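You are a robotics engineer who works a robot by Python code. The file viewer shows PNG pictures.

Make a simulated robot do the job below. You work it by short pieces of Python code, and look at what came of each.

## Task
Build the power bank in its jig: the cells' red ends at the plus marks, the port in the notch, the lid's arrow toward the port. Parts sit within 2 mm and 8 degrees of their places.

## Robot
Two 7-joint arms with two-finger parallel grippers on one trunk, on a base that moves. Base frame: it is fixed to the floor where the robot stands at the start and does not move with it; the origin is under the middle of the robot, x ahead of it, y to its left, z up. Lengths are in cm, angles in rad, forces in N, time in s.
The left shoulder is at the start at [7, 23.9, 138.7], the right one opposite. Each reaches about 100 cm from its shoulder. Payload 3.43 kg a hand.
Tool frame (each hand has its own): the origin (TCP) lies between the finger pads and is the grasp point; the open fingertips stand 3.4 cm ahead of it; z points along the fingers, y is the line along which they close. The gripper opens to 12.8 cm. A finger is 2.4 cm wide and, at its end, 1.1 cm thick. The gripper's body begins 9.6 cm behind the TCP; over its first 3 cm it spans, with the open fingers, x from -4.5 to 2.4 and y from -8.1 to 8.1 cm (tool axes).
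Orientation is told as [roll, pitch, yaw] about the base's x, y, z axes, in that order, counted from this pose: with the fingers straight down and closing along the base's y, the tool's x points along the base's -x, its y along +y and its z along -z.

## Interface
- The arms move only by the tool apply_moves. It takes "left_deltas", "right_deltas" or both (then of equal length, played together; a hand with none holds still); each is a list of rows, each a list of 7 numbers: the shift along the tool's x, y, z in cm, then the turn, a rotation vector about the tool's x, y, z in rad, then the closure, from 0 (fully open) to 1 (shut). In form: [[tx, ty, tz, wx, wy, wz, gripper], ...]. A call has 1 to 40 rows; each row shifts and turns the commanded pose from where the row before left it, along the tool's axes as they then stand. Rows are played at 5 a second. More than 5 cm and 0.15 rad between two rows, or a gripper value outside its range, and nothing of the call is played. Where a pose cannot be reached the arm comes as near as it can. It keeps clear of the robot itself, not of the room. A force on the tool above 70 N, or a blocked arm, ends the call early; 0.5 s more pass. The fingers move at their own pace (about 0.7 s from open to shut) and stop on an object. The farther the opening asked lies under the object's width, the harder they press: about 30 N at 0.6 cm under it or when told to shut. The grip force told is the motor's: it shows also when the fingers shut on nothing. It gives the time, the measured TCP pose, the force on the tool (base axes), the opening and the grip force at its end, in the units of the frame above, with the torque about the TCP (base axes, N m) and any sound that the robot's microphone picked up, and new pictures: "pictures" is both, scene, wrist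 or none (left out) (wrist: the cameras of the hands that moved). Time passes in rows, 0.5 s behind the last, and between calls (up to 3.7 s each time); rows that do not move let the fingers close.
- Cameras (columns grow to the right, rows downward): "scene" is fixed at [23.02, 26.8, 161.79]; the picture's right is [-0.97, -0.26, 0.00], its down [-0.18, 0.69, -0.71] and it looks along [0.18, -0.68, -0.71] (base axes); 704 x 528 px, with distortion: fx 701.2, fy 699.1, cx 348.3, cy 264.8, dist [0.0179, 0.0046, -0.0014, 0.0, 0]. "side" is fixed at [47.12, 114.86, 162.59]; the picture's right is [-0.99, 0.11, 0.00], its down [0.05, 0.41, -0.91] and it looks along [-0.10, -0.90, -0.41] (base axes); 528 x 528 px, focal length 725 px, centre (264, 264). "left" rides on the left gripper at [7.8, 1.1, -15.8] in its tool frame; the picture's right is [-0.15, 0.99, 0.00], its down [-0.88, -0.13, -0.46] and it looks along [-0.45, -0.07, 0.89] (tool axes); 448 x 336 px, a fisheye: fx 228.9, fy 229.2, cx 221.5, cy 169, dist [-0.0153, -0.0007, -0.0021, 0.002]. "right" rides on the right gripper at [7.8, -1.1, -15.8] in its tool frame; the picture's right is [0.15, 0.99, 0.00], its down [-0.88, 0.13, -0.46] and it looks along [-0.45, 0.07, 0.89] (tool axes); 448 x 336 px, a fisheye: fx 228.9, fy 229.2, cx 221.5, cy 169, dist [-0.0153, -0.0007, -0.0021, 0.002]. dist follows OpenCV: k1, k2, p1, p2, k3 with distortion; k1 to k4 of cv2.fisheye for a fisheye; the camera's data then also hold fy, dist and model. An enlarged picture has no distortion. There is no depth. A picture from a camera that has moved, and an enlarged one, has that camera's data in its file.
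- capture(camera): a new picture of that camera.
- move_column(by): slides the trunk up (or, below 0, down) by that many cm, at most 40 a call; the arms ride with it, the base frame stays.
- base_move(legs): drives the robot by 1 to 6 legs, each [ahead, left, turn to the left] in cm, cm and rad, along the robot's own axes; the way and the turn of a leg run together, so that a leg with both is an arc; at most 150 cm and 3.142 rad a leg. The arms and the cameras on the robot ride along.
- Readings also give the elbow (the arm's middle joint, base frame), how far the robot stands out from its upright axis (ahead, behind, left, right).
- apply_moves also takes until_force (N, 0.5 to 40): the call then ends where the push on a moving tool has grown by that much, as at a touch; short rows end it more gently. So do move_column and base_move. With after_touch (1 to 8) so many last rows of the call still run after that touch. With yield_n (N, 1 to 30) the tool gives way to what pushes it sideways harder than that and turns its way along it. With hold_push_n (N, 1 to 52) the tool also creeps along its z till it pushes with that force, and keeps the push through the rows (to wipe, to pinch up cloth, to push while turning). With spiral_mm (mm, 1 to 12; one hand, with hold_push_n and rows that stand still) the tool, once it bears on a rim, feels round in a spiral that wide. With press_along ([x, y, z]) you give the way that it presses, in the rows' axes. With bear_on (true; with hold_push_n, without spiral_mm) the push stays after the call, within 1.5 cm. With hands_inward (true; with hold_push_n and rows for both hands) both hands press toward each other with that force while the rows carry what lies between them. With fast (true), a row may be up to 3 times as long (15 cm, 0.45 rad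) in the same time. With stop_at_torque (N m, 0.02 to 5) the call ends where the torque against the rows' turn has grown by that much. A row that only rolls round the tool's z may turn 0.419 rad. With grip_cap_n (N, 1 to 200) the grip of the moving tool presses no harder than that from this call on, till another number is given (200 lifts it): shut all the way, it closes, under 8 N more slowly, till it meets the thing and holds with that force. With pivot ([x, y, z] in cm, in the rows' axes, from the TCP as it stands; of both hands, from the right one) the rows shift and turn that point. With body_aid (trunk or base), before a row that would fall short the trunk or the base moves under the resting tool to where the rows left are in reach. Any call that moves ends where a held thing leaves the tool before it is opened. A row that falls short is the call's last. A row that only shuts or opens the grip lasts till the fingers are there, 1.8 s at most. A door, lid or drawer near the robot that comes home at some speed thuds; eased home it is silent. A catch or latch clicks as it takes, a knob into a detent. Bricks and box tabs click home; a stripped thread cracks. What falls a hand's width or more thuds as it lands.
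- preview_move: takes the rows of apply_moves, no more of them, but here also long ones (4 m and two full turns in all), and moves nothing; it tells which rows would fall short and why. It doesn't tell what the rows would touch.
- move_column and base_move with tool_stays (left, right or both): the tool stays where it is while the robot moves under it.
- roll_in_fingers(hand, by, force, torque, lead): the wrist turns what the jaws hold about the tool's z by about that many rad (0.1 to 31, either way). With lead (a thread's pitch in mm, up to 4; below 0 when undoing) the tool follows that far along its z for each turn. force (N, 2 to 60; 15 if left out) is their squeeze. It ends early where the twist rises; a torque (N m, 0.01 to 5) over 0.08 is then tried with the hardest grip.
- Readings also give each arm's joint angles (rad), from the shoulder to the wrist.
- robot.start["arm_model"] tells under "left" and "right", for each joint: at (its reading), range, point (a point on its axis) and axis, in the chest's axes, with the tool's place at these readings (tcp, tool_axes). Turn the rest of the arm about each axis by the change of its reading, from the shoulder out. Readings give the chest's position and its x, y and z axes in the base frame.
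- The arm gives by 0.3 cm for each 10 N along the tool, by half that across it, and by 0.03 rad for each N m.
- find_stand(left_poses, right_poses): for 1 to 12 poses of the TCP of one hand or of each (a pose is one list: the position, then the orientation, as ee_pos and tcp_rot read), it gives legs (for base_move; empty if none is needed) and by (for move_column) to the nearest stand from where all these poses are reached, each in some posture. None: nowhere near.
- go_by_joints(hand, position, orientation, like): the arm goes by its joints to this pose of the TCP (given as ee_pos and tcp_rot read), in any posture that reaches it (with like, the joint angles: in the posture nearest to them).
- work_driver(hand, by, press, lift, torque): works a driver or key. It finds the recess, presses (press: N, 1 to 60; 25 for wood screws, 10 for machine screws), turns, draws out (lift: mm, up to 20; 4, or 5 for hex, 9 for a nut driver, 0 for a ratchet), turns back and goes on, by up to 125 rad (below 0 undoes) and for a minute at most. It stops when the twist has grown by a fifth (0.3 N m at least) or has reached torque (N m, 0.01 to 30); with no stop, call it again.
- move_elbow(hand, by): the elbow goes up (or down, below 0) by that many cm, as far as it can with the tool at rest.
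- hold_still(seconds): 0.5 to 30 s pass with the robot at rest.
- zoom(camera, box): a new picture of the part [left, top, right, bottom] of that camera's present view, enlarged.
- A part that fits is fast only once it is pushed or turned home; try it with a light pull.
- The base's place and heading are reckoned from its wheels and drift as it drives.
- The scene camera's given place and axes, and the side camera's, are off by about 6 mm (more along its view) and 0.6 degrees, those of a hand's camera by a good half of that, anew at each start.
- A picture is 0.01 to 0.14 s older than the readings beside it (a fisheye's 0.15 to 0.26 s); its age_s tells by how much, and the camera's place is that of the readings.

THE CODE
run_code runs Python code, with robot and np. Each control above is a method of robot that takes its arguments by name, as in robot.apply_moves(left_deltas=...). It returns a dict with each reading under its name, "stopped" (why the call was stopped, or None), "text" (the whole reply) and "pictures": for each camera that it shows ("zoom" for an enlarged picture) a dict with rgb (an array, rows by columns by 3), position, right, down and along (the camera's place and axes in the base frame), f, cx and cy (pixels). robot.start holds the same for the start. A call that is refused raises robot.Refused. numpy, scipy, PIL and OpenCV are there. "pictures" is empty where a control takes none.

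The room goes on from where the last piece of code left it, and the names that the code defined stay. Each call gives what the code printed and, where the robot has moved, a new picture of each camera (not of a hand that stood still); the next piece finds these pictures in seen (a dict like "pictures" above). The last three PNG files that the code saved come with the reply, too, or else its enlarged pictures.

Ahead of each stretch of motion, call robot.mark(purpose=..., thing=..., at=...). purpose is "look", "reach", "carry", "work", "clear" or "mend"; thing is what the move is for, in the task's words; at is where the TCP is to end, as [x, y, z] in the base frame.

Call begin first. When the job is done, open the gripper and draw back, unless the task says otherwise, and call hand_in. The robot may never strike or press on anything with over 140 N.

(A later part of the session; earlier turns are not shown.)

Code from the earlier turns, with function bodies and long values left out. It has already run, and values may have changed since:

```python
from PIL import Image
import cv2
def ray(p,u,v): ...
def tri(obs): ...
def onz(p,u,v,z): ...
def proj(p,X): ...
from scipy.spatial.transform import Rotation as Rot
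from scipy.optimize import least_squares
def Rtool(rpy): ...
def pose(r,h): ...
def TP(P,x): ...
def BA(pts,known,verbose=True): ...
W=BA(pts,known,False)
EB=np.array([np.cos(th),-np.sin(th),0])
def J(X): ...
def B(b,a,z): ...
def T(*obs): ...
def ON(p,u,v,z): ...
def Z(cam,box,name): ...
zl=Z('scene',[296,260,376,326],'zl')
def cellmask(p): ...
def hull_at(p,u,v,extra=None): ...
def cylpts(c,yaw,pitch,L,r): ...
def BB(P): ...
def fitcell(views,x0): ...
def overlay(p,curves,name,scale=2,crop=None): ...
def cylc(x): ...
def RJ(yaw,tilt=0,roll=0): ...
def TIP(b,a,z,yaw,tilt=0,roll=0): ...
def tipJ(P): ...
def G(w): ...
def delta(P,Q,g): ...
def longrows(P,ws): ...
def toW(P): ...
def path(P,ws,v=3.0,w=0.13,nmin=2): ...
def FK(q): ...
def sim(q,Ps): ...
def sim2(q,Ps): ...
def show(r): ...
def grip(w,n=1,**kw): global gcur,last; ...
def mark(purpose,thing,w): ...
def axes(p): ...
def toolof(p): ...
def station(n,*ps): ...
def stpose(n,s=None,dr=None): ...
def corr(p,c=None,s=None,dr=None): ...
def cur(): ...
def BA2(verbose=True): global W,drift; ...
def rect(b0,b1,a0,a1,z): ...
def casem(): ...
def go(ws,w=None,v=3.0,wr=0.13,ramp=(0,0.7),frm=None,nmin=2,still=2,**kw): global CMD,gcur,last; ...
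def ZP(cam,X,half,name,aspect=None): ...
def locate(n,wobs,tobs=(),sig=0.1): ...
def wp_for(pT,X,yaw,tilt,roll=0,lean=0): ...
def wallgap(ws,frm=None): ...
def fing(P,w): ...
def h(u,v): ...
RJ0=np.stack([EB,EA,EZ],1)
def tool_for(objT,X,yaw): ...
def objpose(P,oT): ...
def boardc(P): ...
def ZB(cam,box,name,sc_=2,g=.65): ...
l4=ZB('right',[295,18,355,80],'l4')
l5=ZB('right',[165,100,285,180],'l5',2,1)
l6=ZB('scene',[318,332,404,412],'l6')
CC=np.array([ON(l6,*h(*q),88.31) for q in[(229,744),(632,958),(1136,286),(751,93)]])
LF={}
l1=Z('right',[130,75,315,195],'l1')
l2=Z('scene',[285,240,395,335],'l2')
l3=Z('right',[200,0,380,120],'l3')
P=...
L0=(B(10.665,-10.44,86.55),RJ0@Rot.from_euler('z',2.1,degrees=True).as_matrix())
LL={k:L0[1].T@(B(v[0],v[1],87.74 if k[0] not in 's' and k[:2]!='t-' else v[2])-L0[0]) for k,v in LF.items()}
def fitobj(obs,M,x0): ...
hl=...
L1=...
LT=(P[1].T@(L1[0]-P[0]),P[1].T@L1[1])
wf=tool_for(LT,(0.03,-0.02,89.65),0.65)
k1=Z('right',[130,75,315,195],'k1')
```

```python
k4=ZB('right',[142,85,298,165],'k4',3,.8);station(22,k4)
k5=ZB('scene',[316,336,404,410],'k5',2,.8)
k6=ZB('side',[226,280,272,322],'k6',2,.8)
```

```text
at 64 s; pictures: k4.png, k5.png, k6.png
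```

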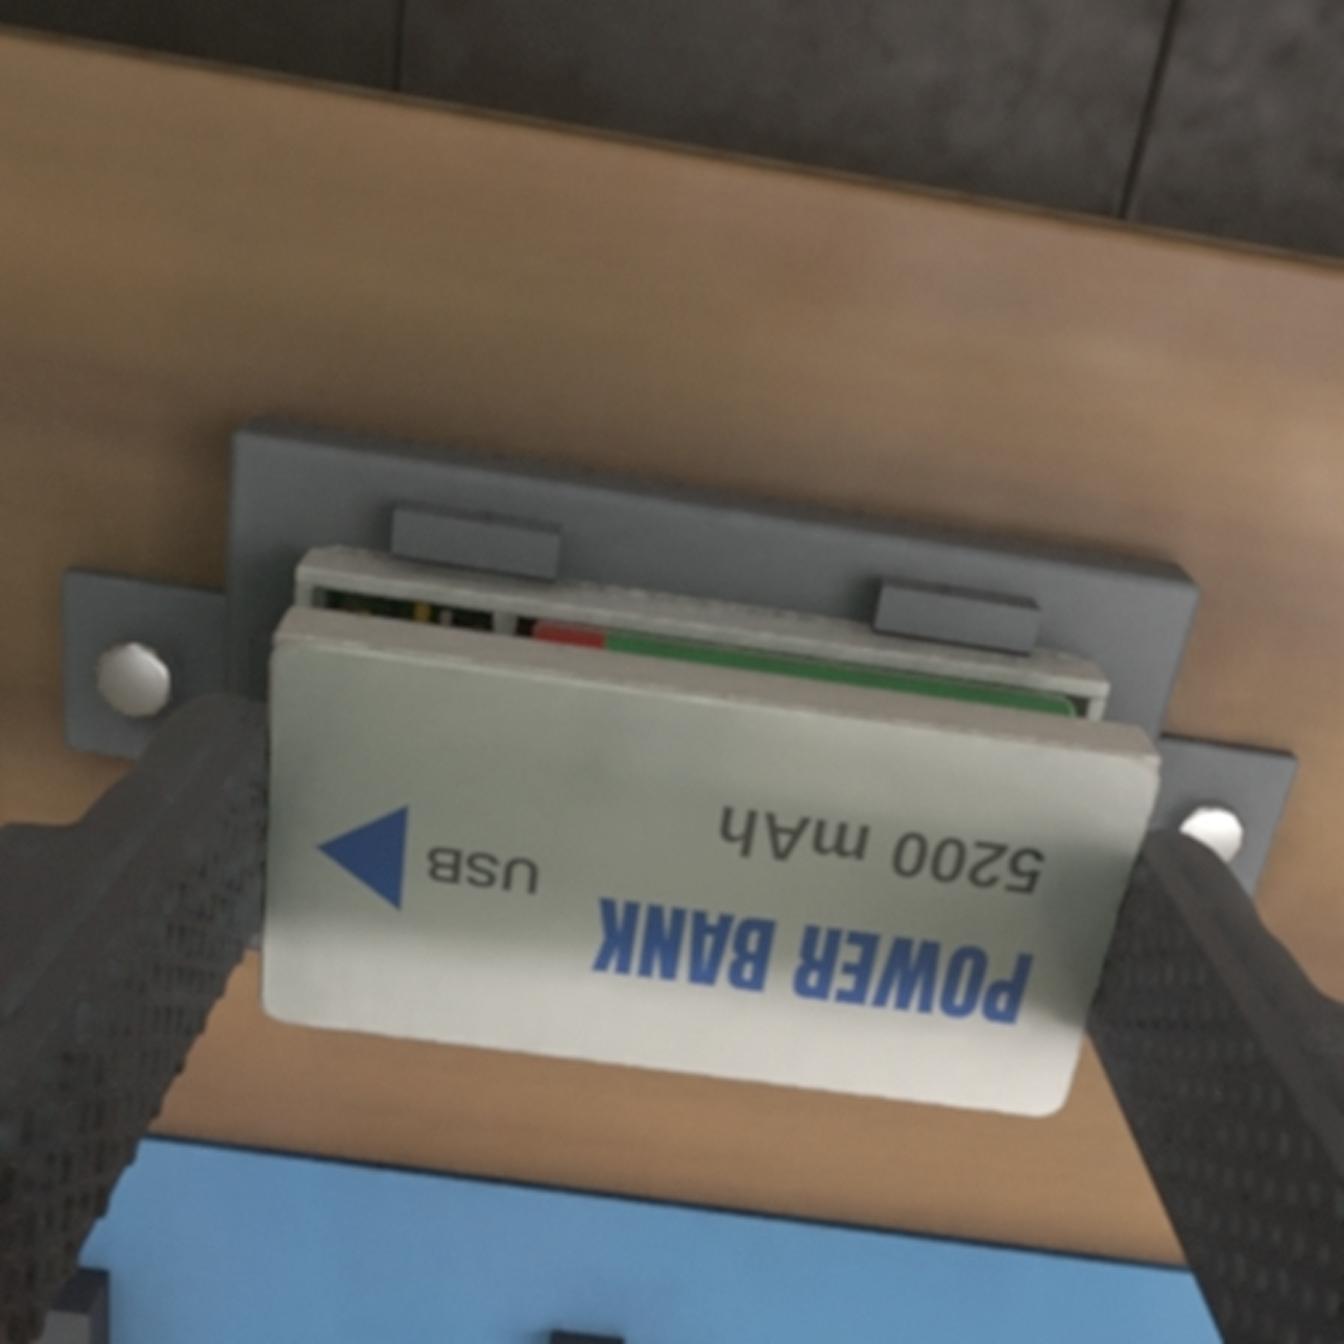

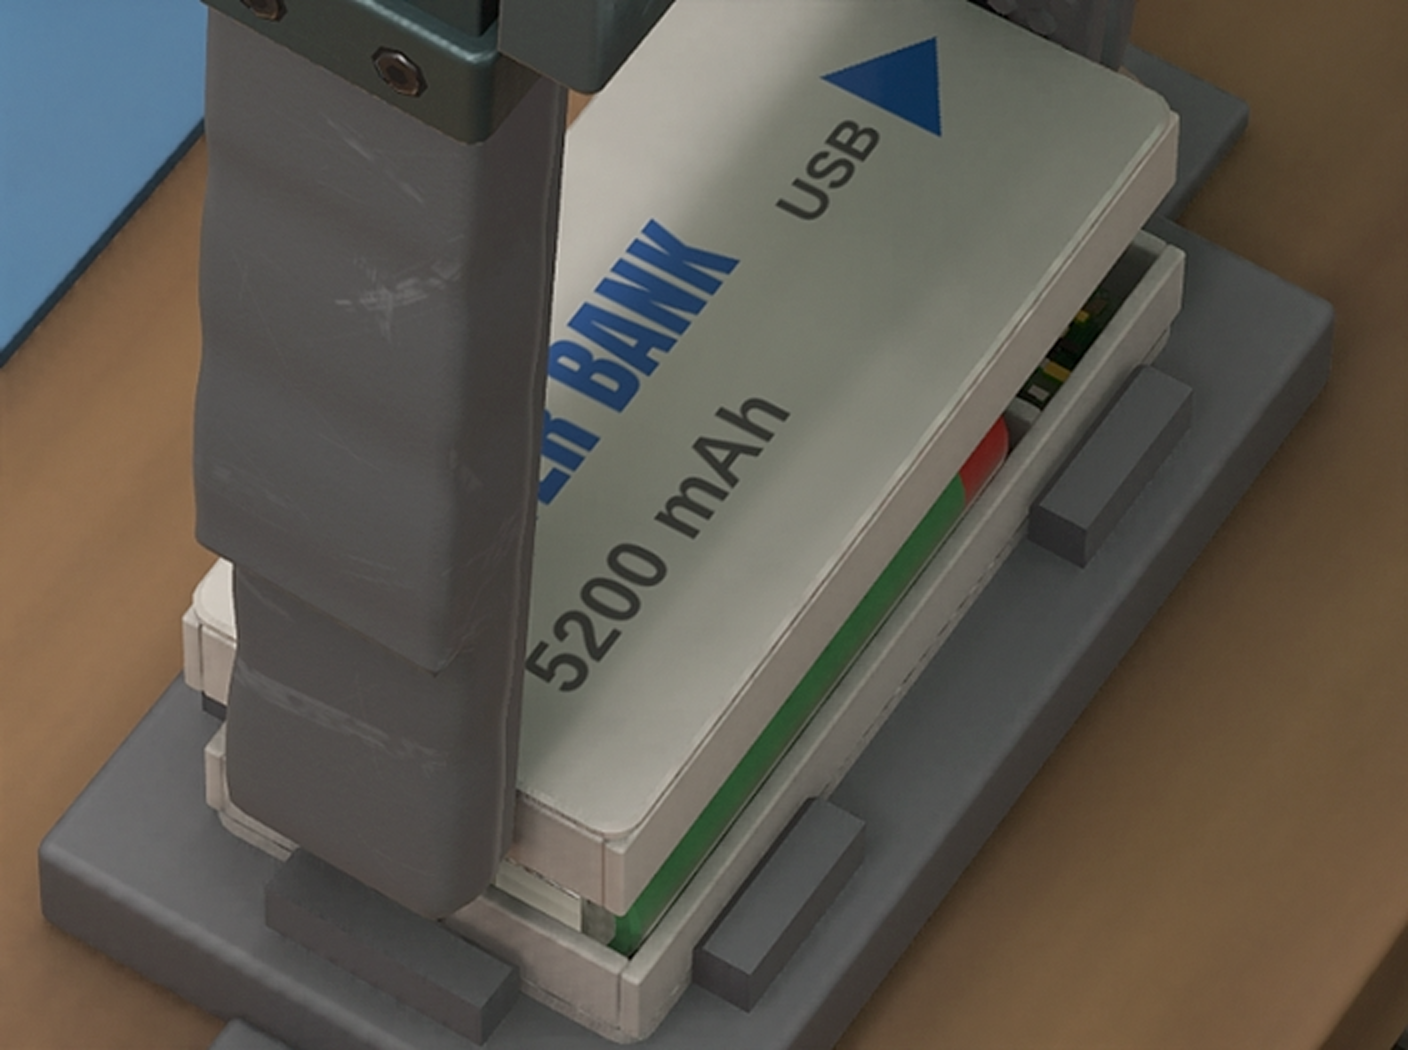

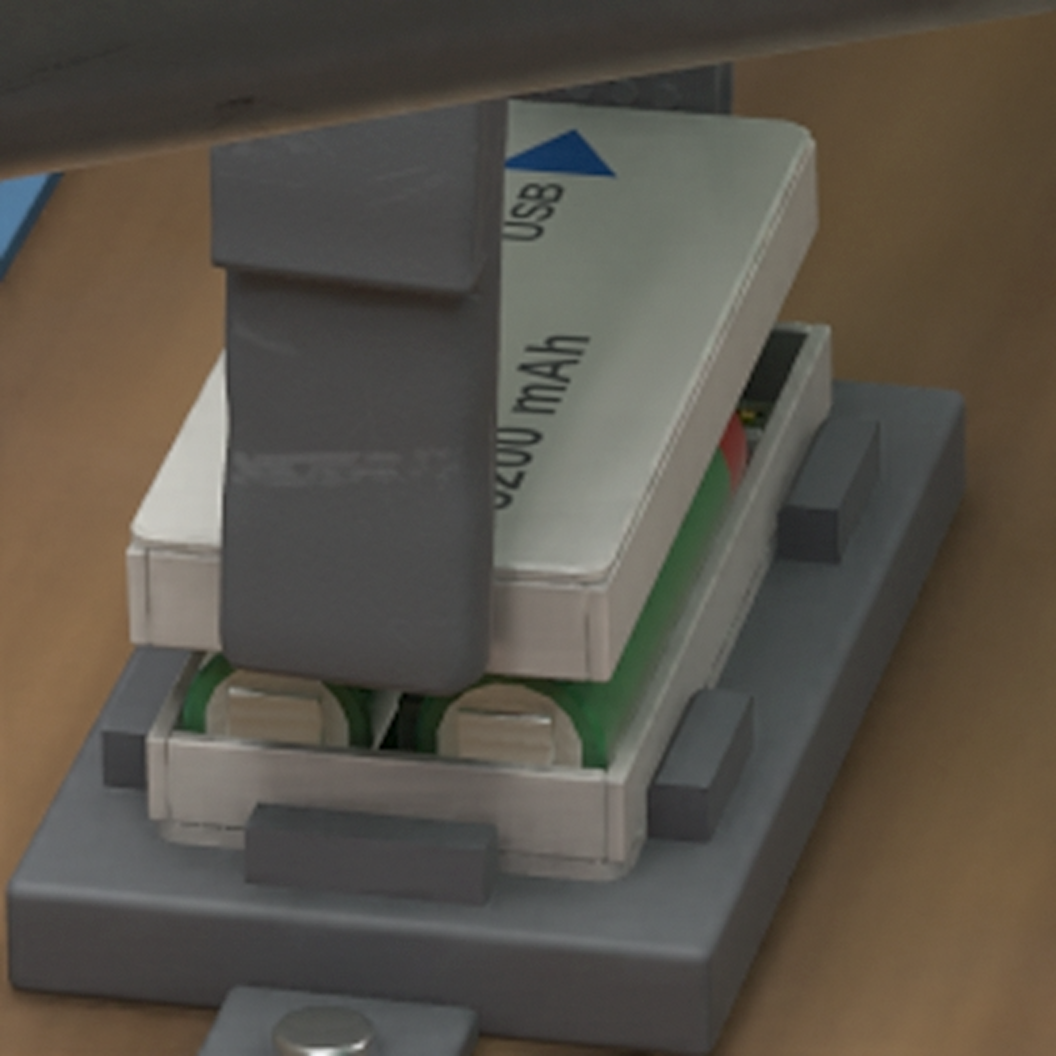

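```python
def h3(u,v): return (u/3-1/3,v/3-1/3)
P=locate(22,[(k4,*h3(133,679),W['screwF']),(k4,*h3(1211,838),W['screwN']),(k4,*h3(297,565),B(*CC[2])),(k4,*h3(1110,684),B(*CC[1]))],[(k5,*h(936,36),TP(LT,LL['tip'])),(k6,*h(575,128),TP(LT,LL['tip'])),(k6,*h(609,682),TP(LT,LL['s-+'])),(k5,*h(621,917),TP(LT,LL['s-+']))])
M={'s-+':[-2.27,4.77,0],'s--':[-2.27,-4.77,0],'s++':[2.27,4.77,0],'t-+':[-2.27,4.77,.99],'t--':[-2.27,-4.77,.99],'t++':[2.27,4.77,.99]}
print({k:LL[k] for k in LL})
M2=dict(LL);M2.update(M)
obsL=[(k4,*h3(291,603),'s--'),(k4,*h3(1144,727),'s-+'),(k4,*h3(275,633),'t--'),(k4,*h3(1160,759),'t-+'),
(k5,*h(621,917),'s-+'),(k5,*h(623,848),'t-+'),(k5,*h(1177,180),'s--'),(k5,*h(1179,113),'t--'),(k5,*h(185,683),'s++'),(k5,*h(181,614),'t++'),
(k6,*h(609,682),'s-+'),(k6,*h(608,590),'t-+'),(k6,*h(131,640),'s++'),(k6,*h(128,547),'t++'),(k6,*h(818,224),'s--')]
La=fitobj(obsL,M,[0,0,89.6,.6,0,0])
Lb=fitobj(obsL+[(k4,*h3(317,848),'tip'),(k4,*h3(408,804),'ab-'),(k4,*h3(400,911),'ab+'),(k5,*h(936,36),'tip'),(k5,*h(941,137),'ab-'),(k5,*h(820,77),'ab+'),(k6,*h(575,128),'tip'),(k6,*h(617,177),'ab-')],M2,[0,0,89.6,.6,0,0])
Ca=fitobj([(k4,*h3(297,565),'s--'),(k4,*h3(1110,684),'s-+'),(k5,*h(1186,253),'s--'),(k5,*h(640,982),'s-+'),(k5,*h(204,748),'s++'),(k6,*h(831,327),'s--'),(k6,*h(625,781),'s-+'),(k6,*h(148,738),'s++')],M,[0,0,88.3,.6,0,0])
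```

```text
loc [ 0.141  0.171 89.623  0.589  2.314 -0.575] d [ 0.094 -0.05   0.017] res [-0.4  0.8  0.1  1.2 -0.1  0.7 -0.2  0.8 -0.2  0.   0.  -0.5 -1.4 -0.3 -1.  -0.8  0.9 -0.5  0.2 -0.2 -0.4  0.5]
{'tip': array([ 0.008, -4.208,  1.19 ]), 'ab-': array([-0.634, -3.246,  1.19 ]), 'ab+': array([ 0.676, -3.246,  1.19 ]), 'Pb': array([0.182, 3.894, 1.19 ]), 'Pt': array([1.098, 3.903, 1.19 ]), 'Kt': array([ 1.071, -1.033,  1.19 ]), 'Kb': array([ 0.205, -1.062,  1.19 ]), 's-+': array([-2.236,  4.773,  0.005]), 's--': array([-2.254, -4.79 , -0.014]), 't-+': array([-2.262,  4.754,  0.978]), 't--': array([-2.265, -4.772,  0.978]), 's++': array([2.27, 4.77, 0.  ]), 't++': array([2.27, 4.77, 0.98])}
obj [ 0.1    0.137 89.467  0.598  0.083 -0.306] [-0.3  0.9  0.2  0.6 -0.8  0.   1.7  0.4  0.1 -0.4 -0.4  0.8 -0.4 -0.2  0.5 -0.1  1.  -0.7  1.3  0.3 -0.6  0.4 -0.9 -0.4  0.5  0.3  0.5  0.1 -0.1  0.7  0.1
 -0.3]
obj [ 0.098  0.142 89.45   0.614  0.251 -0.103] [-0.1  0.7  0.4  0.6 -0.6 -0.1  1.7  0.5  0.1 -0.3 -0.4  0.7 -0.6  0.6  0.3  0.5  0.9 -0.4  1.2  0.6 -0.5  0.3 -0.9 -0.5  0.6  0.7  0.5  0.4 -0.1  1.7 -0.9
  0.2 -0.4  0.7 -0.5  1.2  0.   0.1  0.2 -0.5 -0.2 -0.8  0.3 -0.4  0.6 -0.6  0.3 -0.1]
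obj [ 0.006 -0.007 88.327  0.67  -0.11   0.114] [-0.   0.6  1.1  0.8 -0.1 -0.3 -0.3 -0.1  1.6 -0.3 -0.   0.3 -0.7  0.4  0.6  0.2 -0.1  0.1]
at 64 s; pictures: none, as the robot has not moved
```

```python
Lm=(B(0.1,0.14,89.46),RJ0@Rot.from_euler('ZYX',[0.6,0.15,-0.2],degrees=True).as_matrix())
LT=(P[1].T@(Lm[0]-P[0]),P[1].T@Lm[1])
go([tool_for(LT,(0.02,0.0,89.2),0.66),tool_for(LT,(0.01,-0.01,88.78),0.66)],v=0.25,frm=P,still=3,until_force=4)
k4=ZB('right',[142,85,298,165],'k4',3,.8);station(23,k4)
k5=ZB('scene',[316,336,404,410],'k5',2,.8)
k6=ZB('side',[226,280,272,322],'k6',2,.8)
```

```text
7 rows
tip [-0.049 -0.118 88.943  0.451  2.349 -0.974] w 9.54 grip 22.8 F(b,a,z) [-0.259  0.757  2.6  ] T [0.14, -0.07, -0.03] stopped None
  elbow [ -9.658 -18.608 143.5  ] [-0.764, 1.829, -0.229, 2.182, 0.948, -0.639, 1.34] chest [3.52, 23.69, 138.46]
  >> right joints allow a turn about the tool's z of: [1.745, -6.109]
at 65 s; pictures: scene, right, side, k4.png, k5.png, k6.png
```

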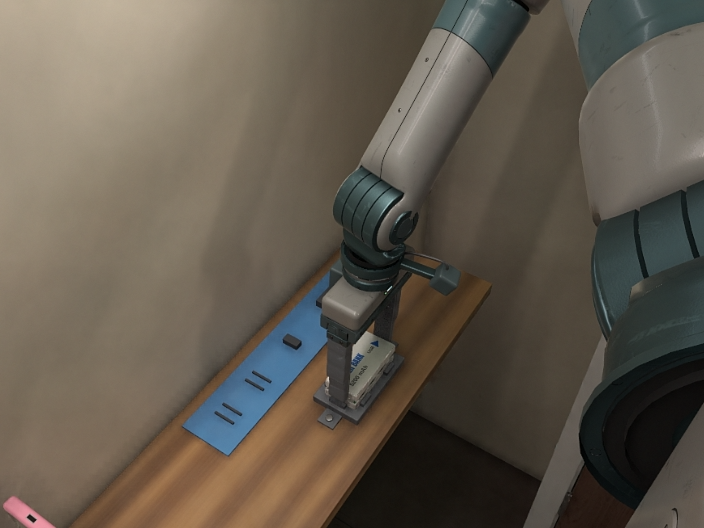

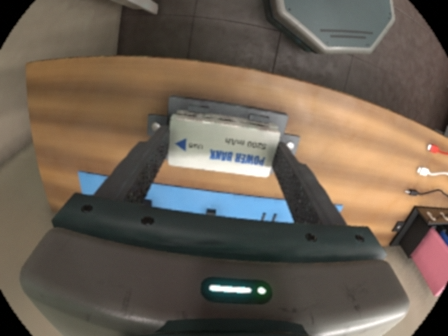

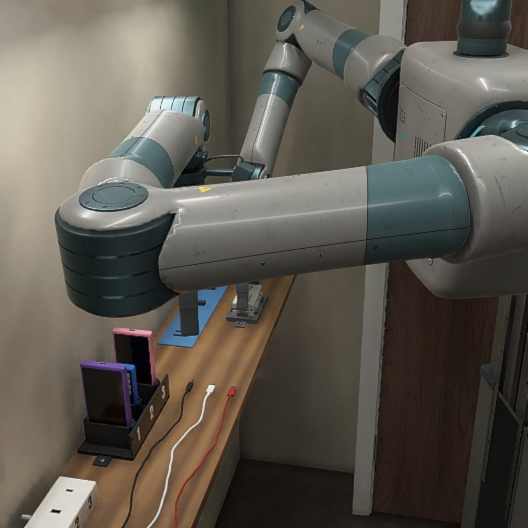

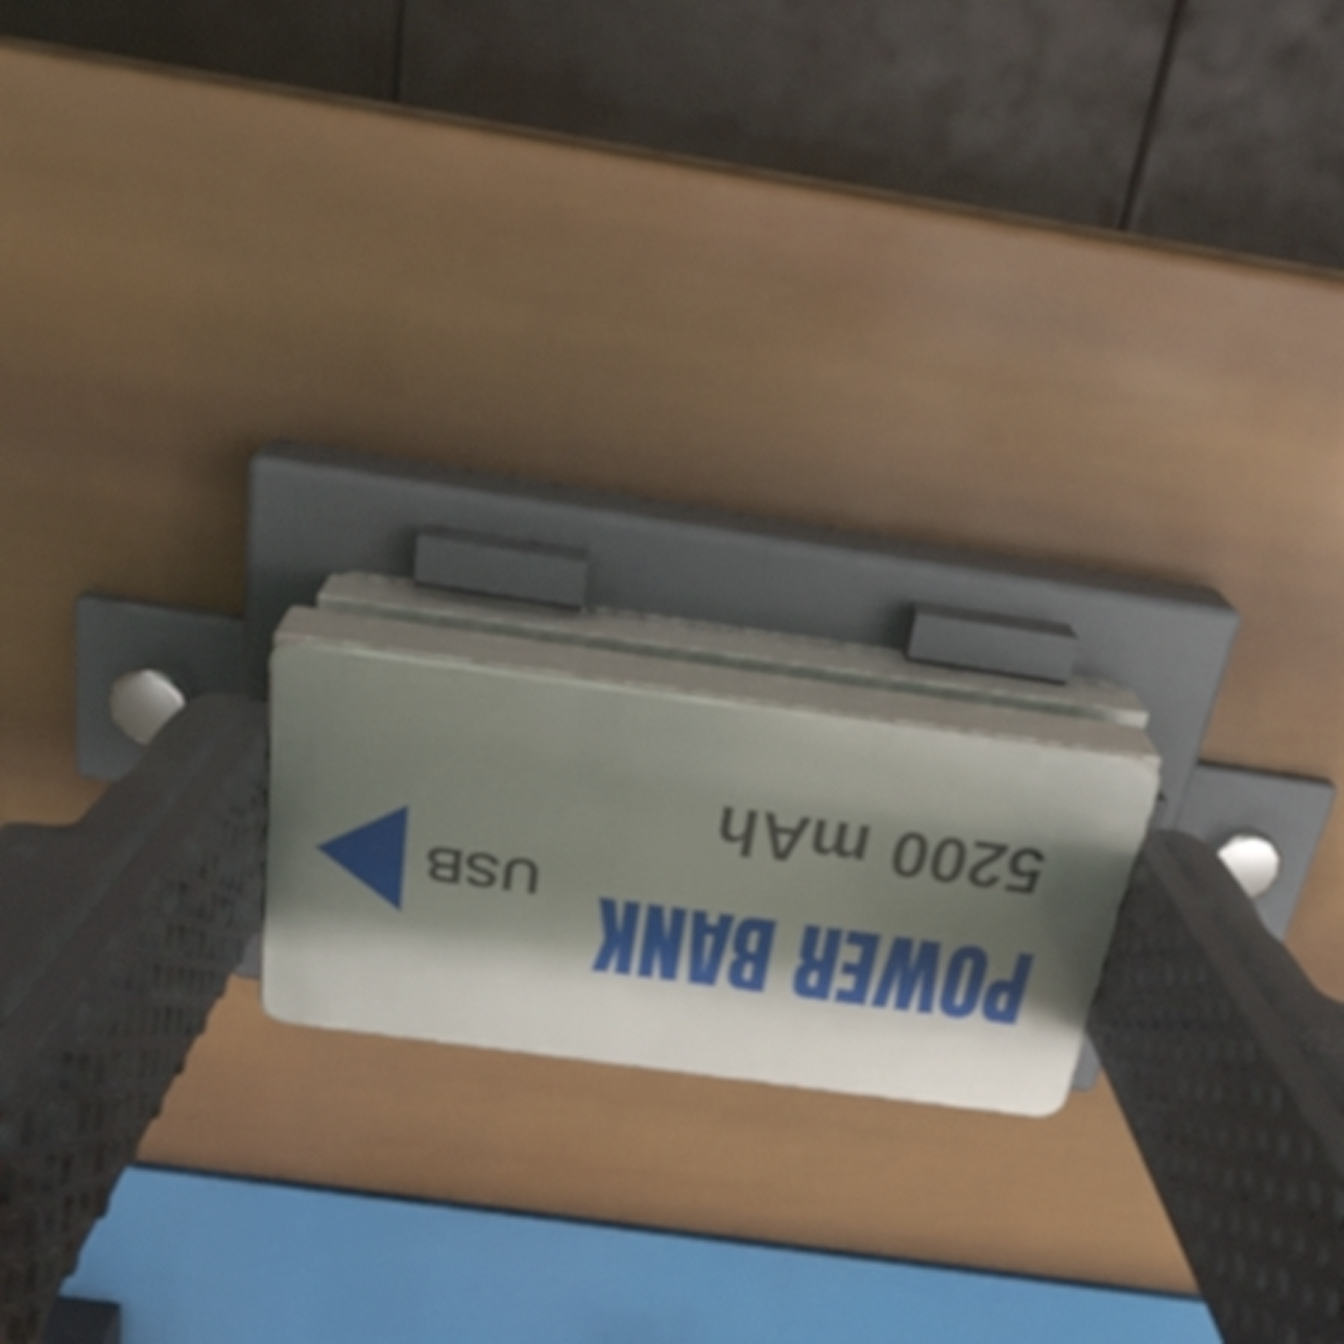

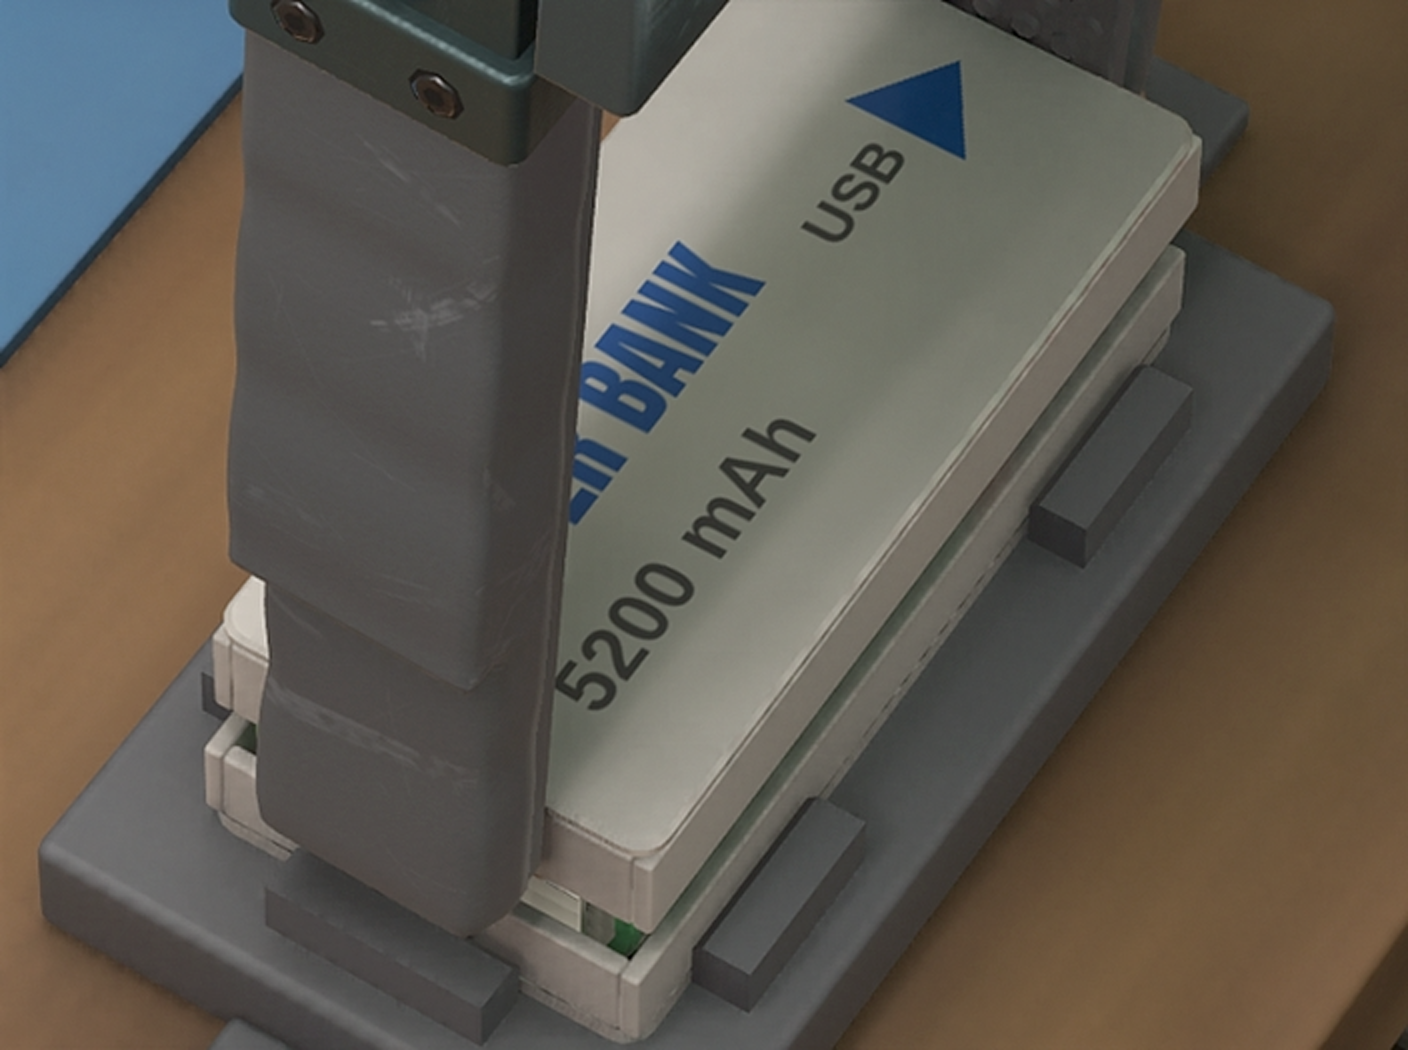

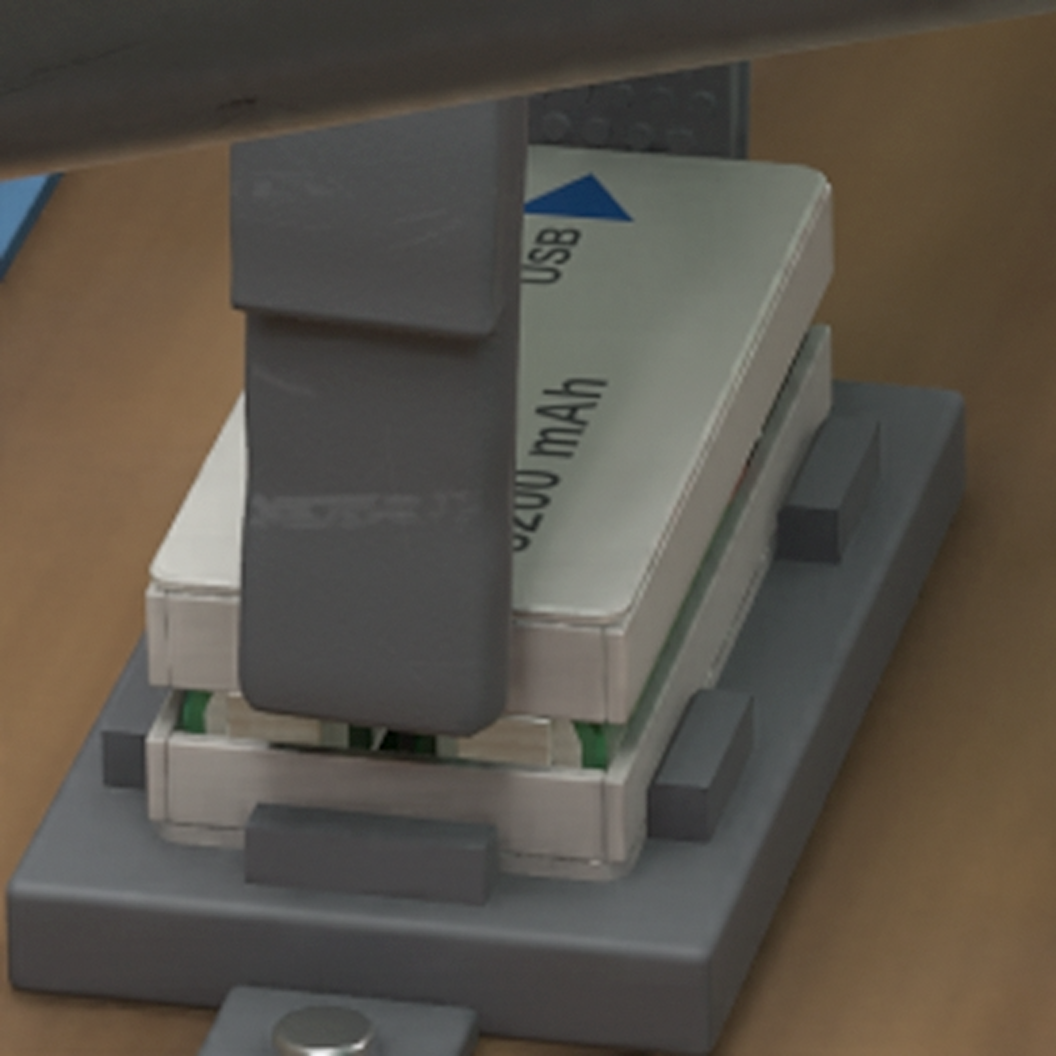

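```python
P=locate(23,[(k4,*h3(146,706),W['screwF']),(k4,*h3(1248,867),W['screwN']),(k4,*h3(317,594),B(*CC[2])),(k4,*h3(1148,715),B(*CC[1]))],[(k5,*h(960,60),TP(LT,LL['tip'])),(k6,*h(592,172),TP(LT,LL['tip'])),(k6,*h(626,724),TP(LT,M['s-+'])),(k5,*h(651,937),TP(LT,M['s-+']))])
obsL=[(k4,*h3(291,603),'s--'),(k4,*h3(1144,727),'s-+'),(k4,*h3(275,633),'t--'),(k4,*h3(1160,759),'t-+'),
(k5,*h(651,937),'s-+'),(k5,*h(653,868),'t-+'),(k5,*h(1198,203),'s--'),(k5,*h(1202,137),'t--'),(k5,*h(215,702),'s++'),(k5,*h(212,634),'t++'),
(k6,*h(626,724),'s-+'),(k6,*h(625,631),'t-+'),(k6,*h(149,682),'s++'),(k6,*h(146,589),'t++'),(k6,*h(834,268),'s--')]
La=fitobj(obsL,M,[0,0,88.8,.6,0,0]);print(objpose(P,LT))
```

```text
loc [ 0.065 -0.171 88.992  0.483  2.421 -0.805] d [ 0.047 -0.074 -0.149] res [-0.3  0.9 -0.4  0.4 -0.3  0.3 -0.2 -0.3  0.4 -0.3  0.4 -0.5 -0.6  0.3 -0.6 -1.   0.5 -0.7 -1.5 -0.3 -0.1  0.8]
obj [ 0.02  -0.194 88.841  0.617  0.024 -0.137] [-0.2  1.1  0.5  0.3 -0.6  0.3  2.   0.2 -0.6 -1.1 -0.9  0.2 -0.  -0.1  0.4 -0.2  1.1 -0.8  1.2  0.1 -0.4  0.6 -0.6  0.3  0.9  0.4  0.9  0.2 -0.2  0.9  0.
 -0.1]
[ 0.024 -0.202 88.829  0.504  0.043  0.029]
at 65 s; pictures: none, as the robot has not moved
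```

```python
w0=toW(P)
go([w0+[-.005,.16,.03,0.05,0,0]],v=0.15,frm=P,still=3)
k4=Z('right',[142,85,298,165],'k4');station(24,k4)
Image.fromarray(cv2.resize((255*(k4['rgb']/255.)**.8).astype(np.uint8),None,fx=3,fy=3,interpolation=cv2.INTER_CUBIC)[:1000]).save('k4.png')
k5=ZB('scene',[316,336,404,410],'k5',2,.8)
k6=ZB('side',[226,280,272,322],'k6',2,.8)
```

```text
5 rows
tip [-0.072 -0.055 89.053  0.508  2.406 -0.745] w 9.54 grip 22.9 F(b,a,z) [-0.727 -0.038  1.3  ] T [0.04, -0.05, -0.02] stopped None
  elbow [ -9.424 -18.612 143.5  ] [-0.775, 1.826, -0.213, 2.183, 0.946, -0.649, 1.342] chest [3.51, 23.67, 138.45]
  >> right joints allow a turn about the tool's z of: [1.745, -6.109]
at 67 s; pictures: scene, side, k4.png, k5.png, k6.png
```

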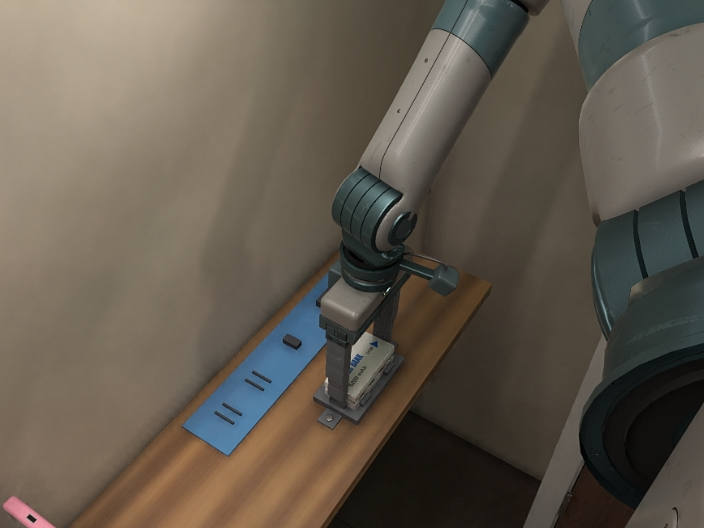

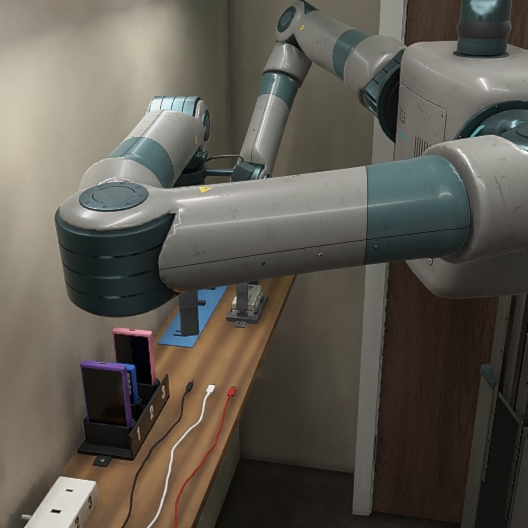

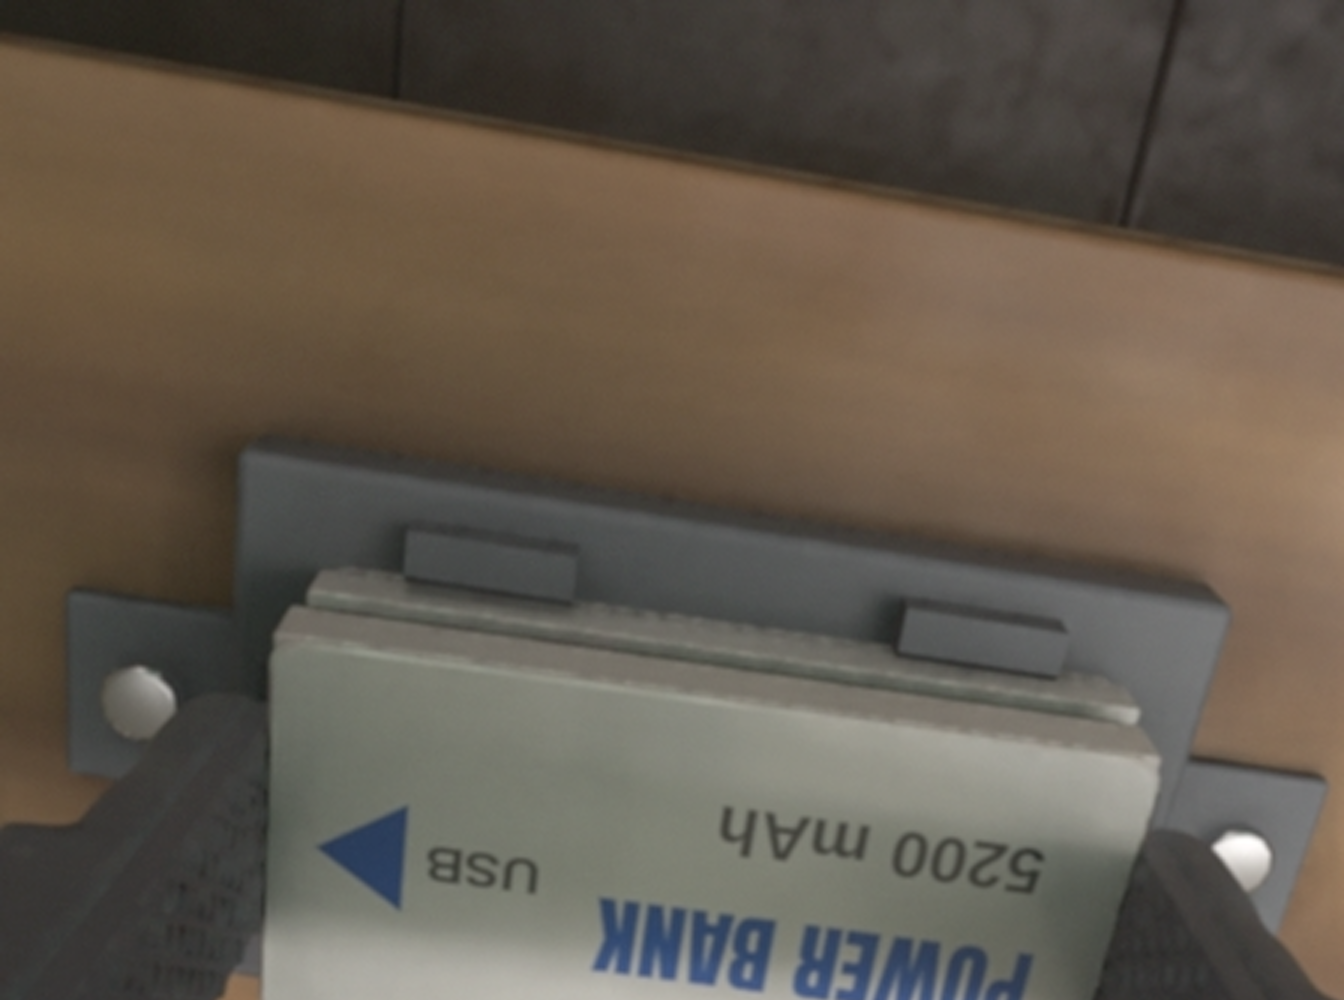

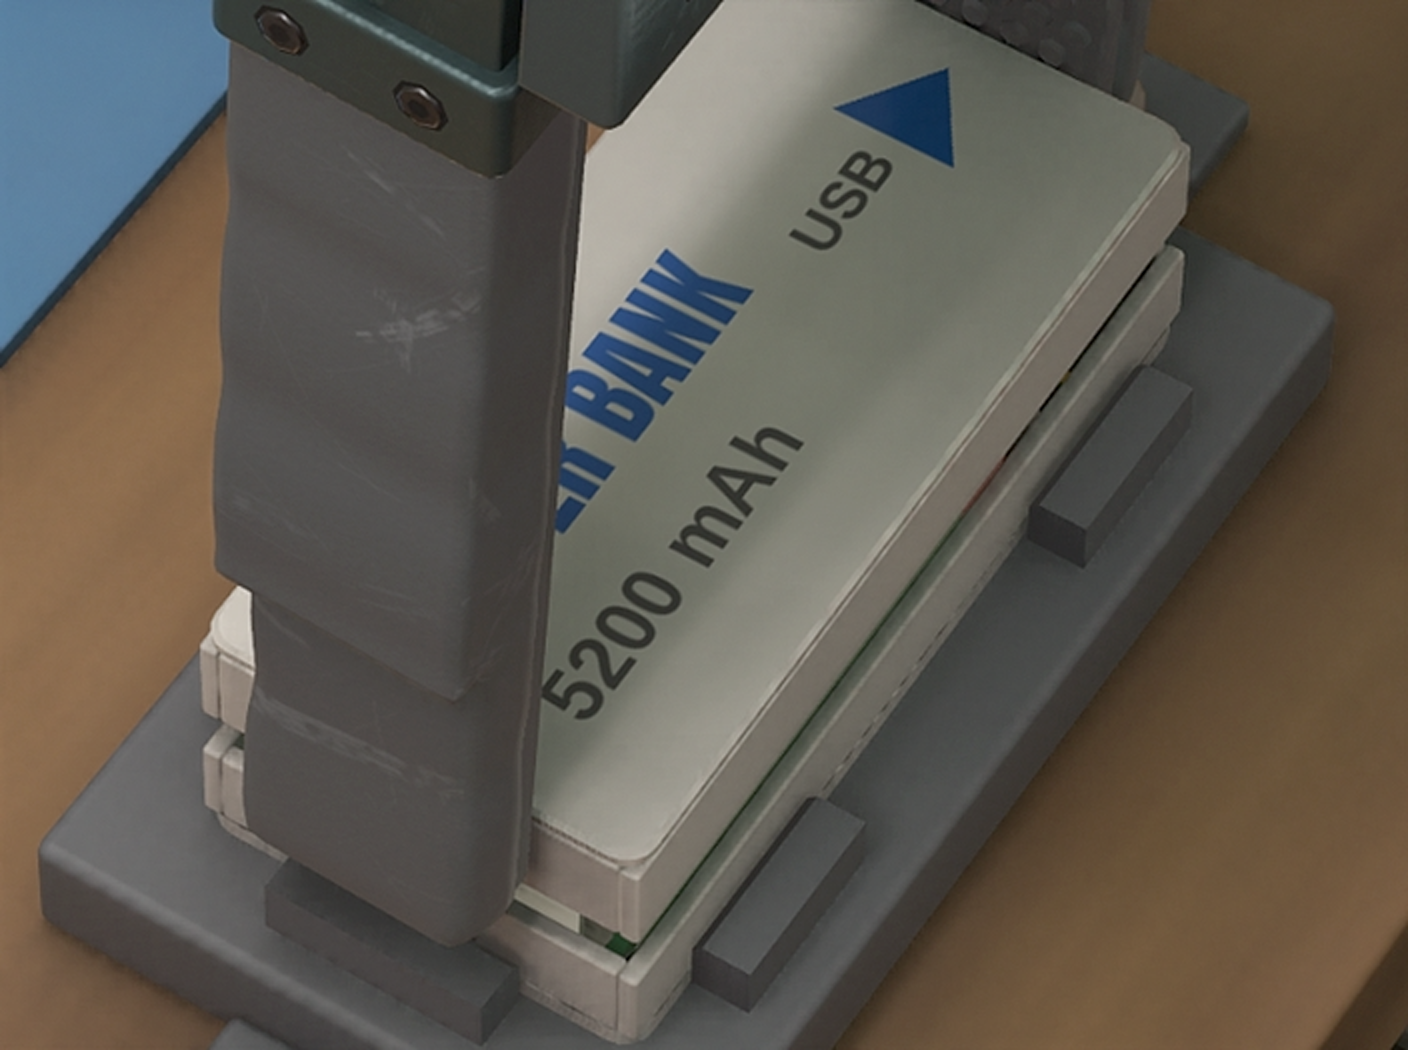

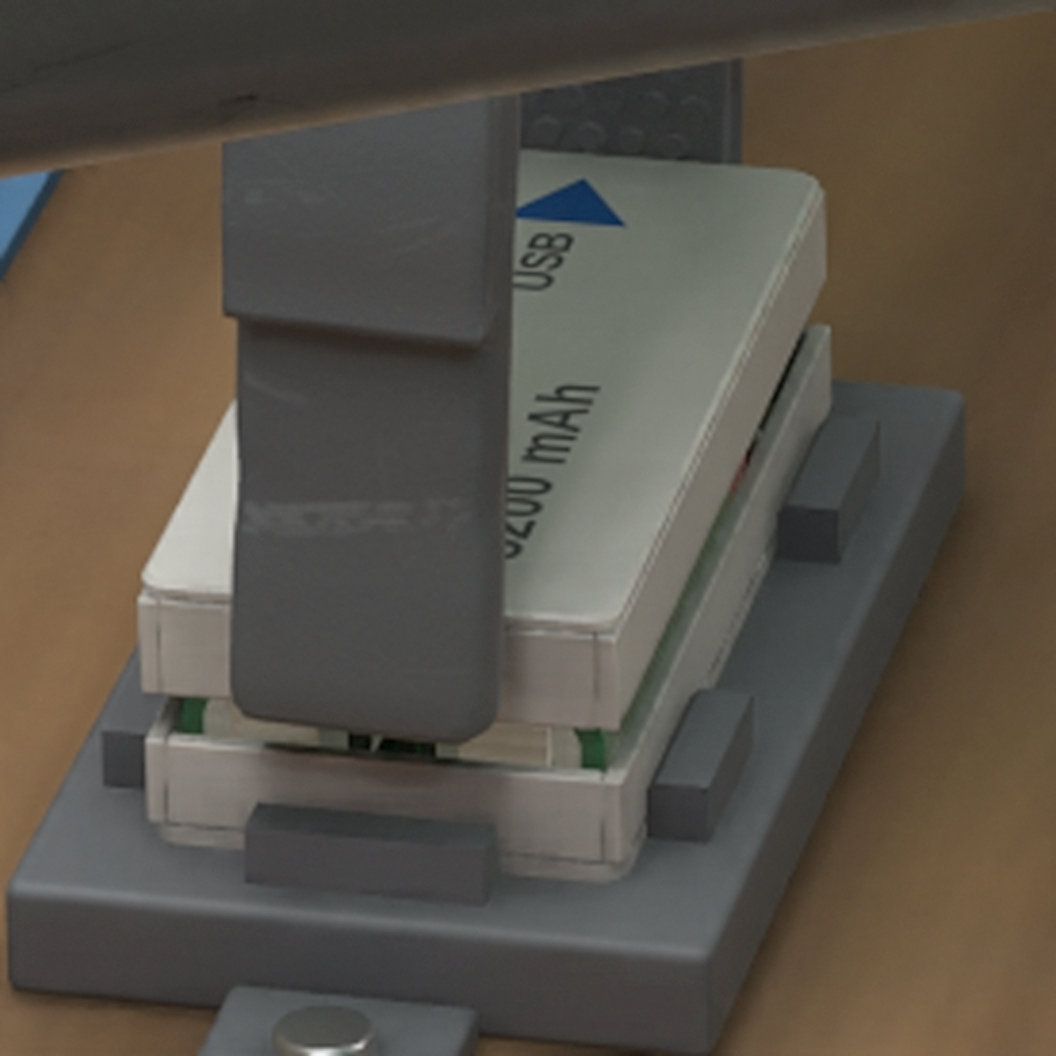

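```python
P=locate(24,[(k4,*h3(138,702),W['screwF']),(k4,*h3(1240,861),W['screwN']),(k4,*h3(308,590),B(*CC[2])),(k4,*h3(1140,711),B(*CC[1])+.02*EB)],[(k5,*h(948,67),TP(LT,LL['tip'])),(k6,*h(584,177),TP(LT,LL['tip'])),(k6,*h(618,731),TP(LT,M['s-+'])),(k5,*h(637,946),TP(LT,M['s-+']))])
obsL=[(k4,*h3(291,603),'s--'),(k4,*h3(1144,727),'s-+'),(k4,*h3(275,633),'t--'),(k4,*h3(1160,759),'t-+'),
(k5,*h(637,946),'s-+'),(k5,*h(639,877),'t-+'),(k5,*h(1186,211),'s--'),(k5,*h(1190,145),'t--'),(k5,*h(202,711),'s++'),(k5,*h(199,643),'t++'),
(k6,*h(618,731),'s-+'),(k6,*h(617,638),'t-+'),(k6,*h(141,689),'s++'),(k6,*h(138,596),'t++'),(k6,*h(827,273),'s--')]
La=fitobj(obsL,M,[0,0,88.8,.6,0,0]);print(objpose(P,LT))
```

```text
loc [ 0.117 -0.059 88.971  0.514  2.34  -0.726] d [ 0.109 -0.037 -0.054] res [-0.7  0.6  0.1  1.2 -0.6 -0.3 -0.2 -0.1  0.4 -0.4  0.3 -0.3 -0.6  0.3 -0.1 -1.3  1.1 -0.4 -0.5 -0.2 -0.2  0.2]
obj [ 0.07  -0.069 88.827  0.612  0.029 -0.199] [ 0.1  1.   0.8  0.4 -0.3  0.2  2.3  0.2 -0.1 -1.3 -0.5  0.1  0.2 -0.4  0.5 -0.5  1.2 -1.   1.3 -0.1 -0.5  0.7 -0.7  0.5  0.7  0.5  0.7  0.4 -0.4  1.2  0.
 -0.2]
[ 0.077 -0.089 88.809  0.531  0.124 -0.049]
at 67 s; pictures: none, as the robot has not moved
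```

```python
w0=toW(P)
mark('work','lid',w0+[-.04,.09,-.5,0,0,0])
go([w0+[-.04,.09,0,0.05,0,0],w0+[-.04,.095,-1.1,0.05,0,0]],v=0.15,frm=P,still=2,until_force=14)
k4=Z('right',[142,85,298,165],'k4');station(25,k4)
Image.fromarray(cv2.resize((255*(k4['rgb']/255.)**.8).astype(np.uint8),None,fx=3,fy=3,interpolation=cv2.INTER_CUBIC)[:1000]).save('k4.png')
k5=ZB('scene',[316,336,404,410],'k5',2,.8)
k6=ZB('side',[226,280,272,322],'k6',2,.8)
```

```text
12 rows
tip [ 0.034  0.002 88.492  0.508  2.063 -0.63 ] w 9.54 grip 22.6 F(b,a,z) [-1.073 -0.262  0.2  ] T [-0.01, 0.01, 0.01] stopped stopped in row 10 (right hand): the force on the tool changed by as much as was asked; the commanded pose now lies on the row's line, as far along as the tool got
  elbow [ -9.607 -18.294 142.86 ] [-0.81, 1.819, -0.178, 2.18, 0.941, -0.658, 1.346] chest [3.53, 23.68, 138.41]
  >> right joints allow a turn about the tool's z of: [1.745, -6.109]
  >> heard: snap
  >> stopped in row 10 (right hand): the force on the tool changed by as much as was asked; the commanded pose now lies on the row's line, as far along as the tool got
at 69 s; pictures: scene, right, side, k4.png, k5.png, k6.png
```

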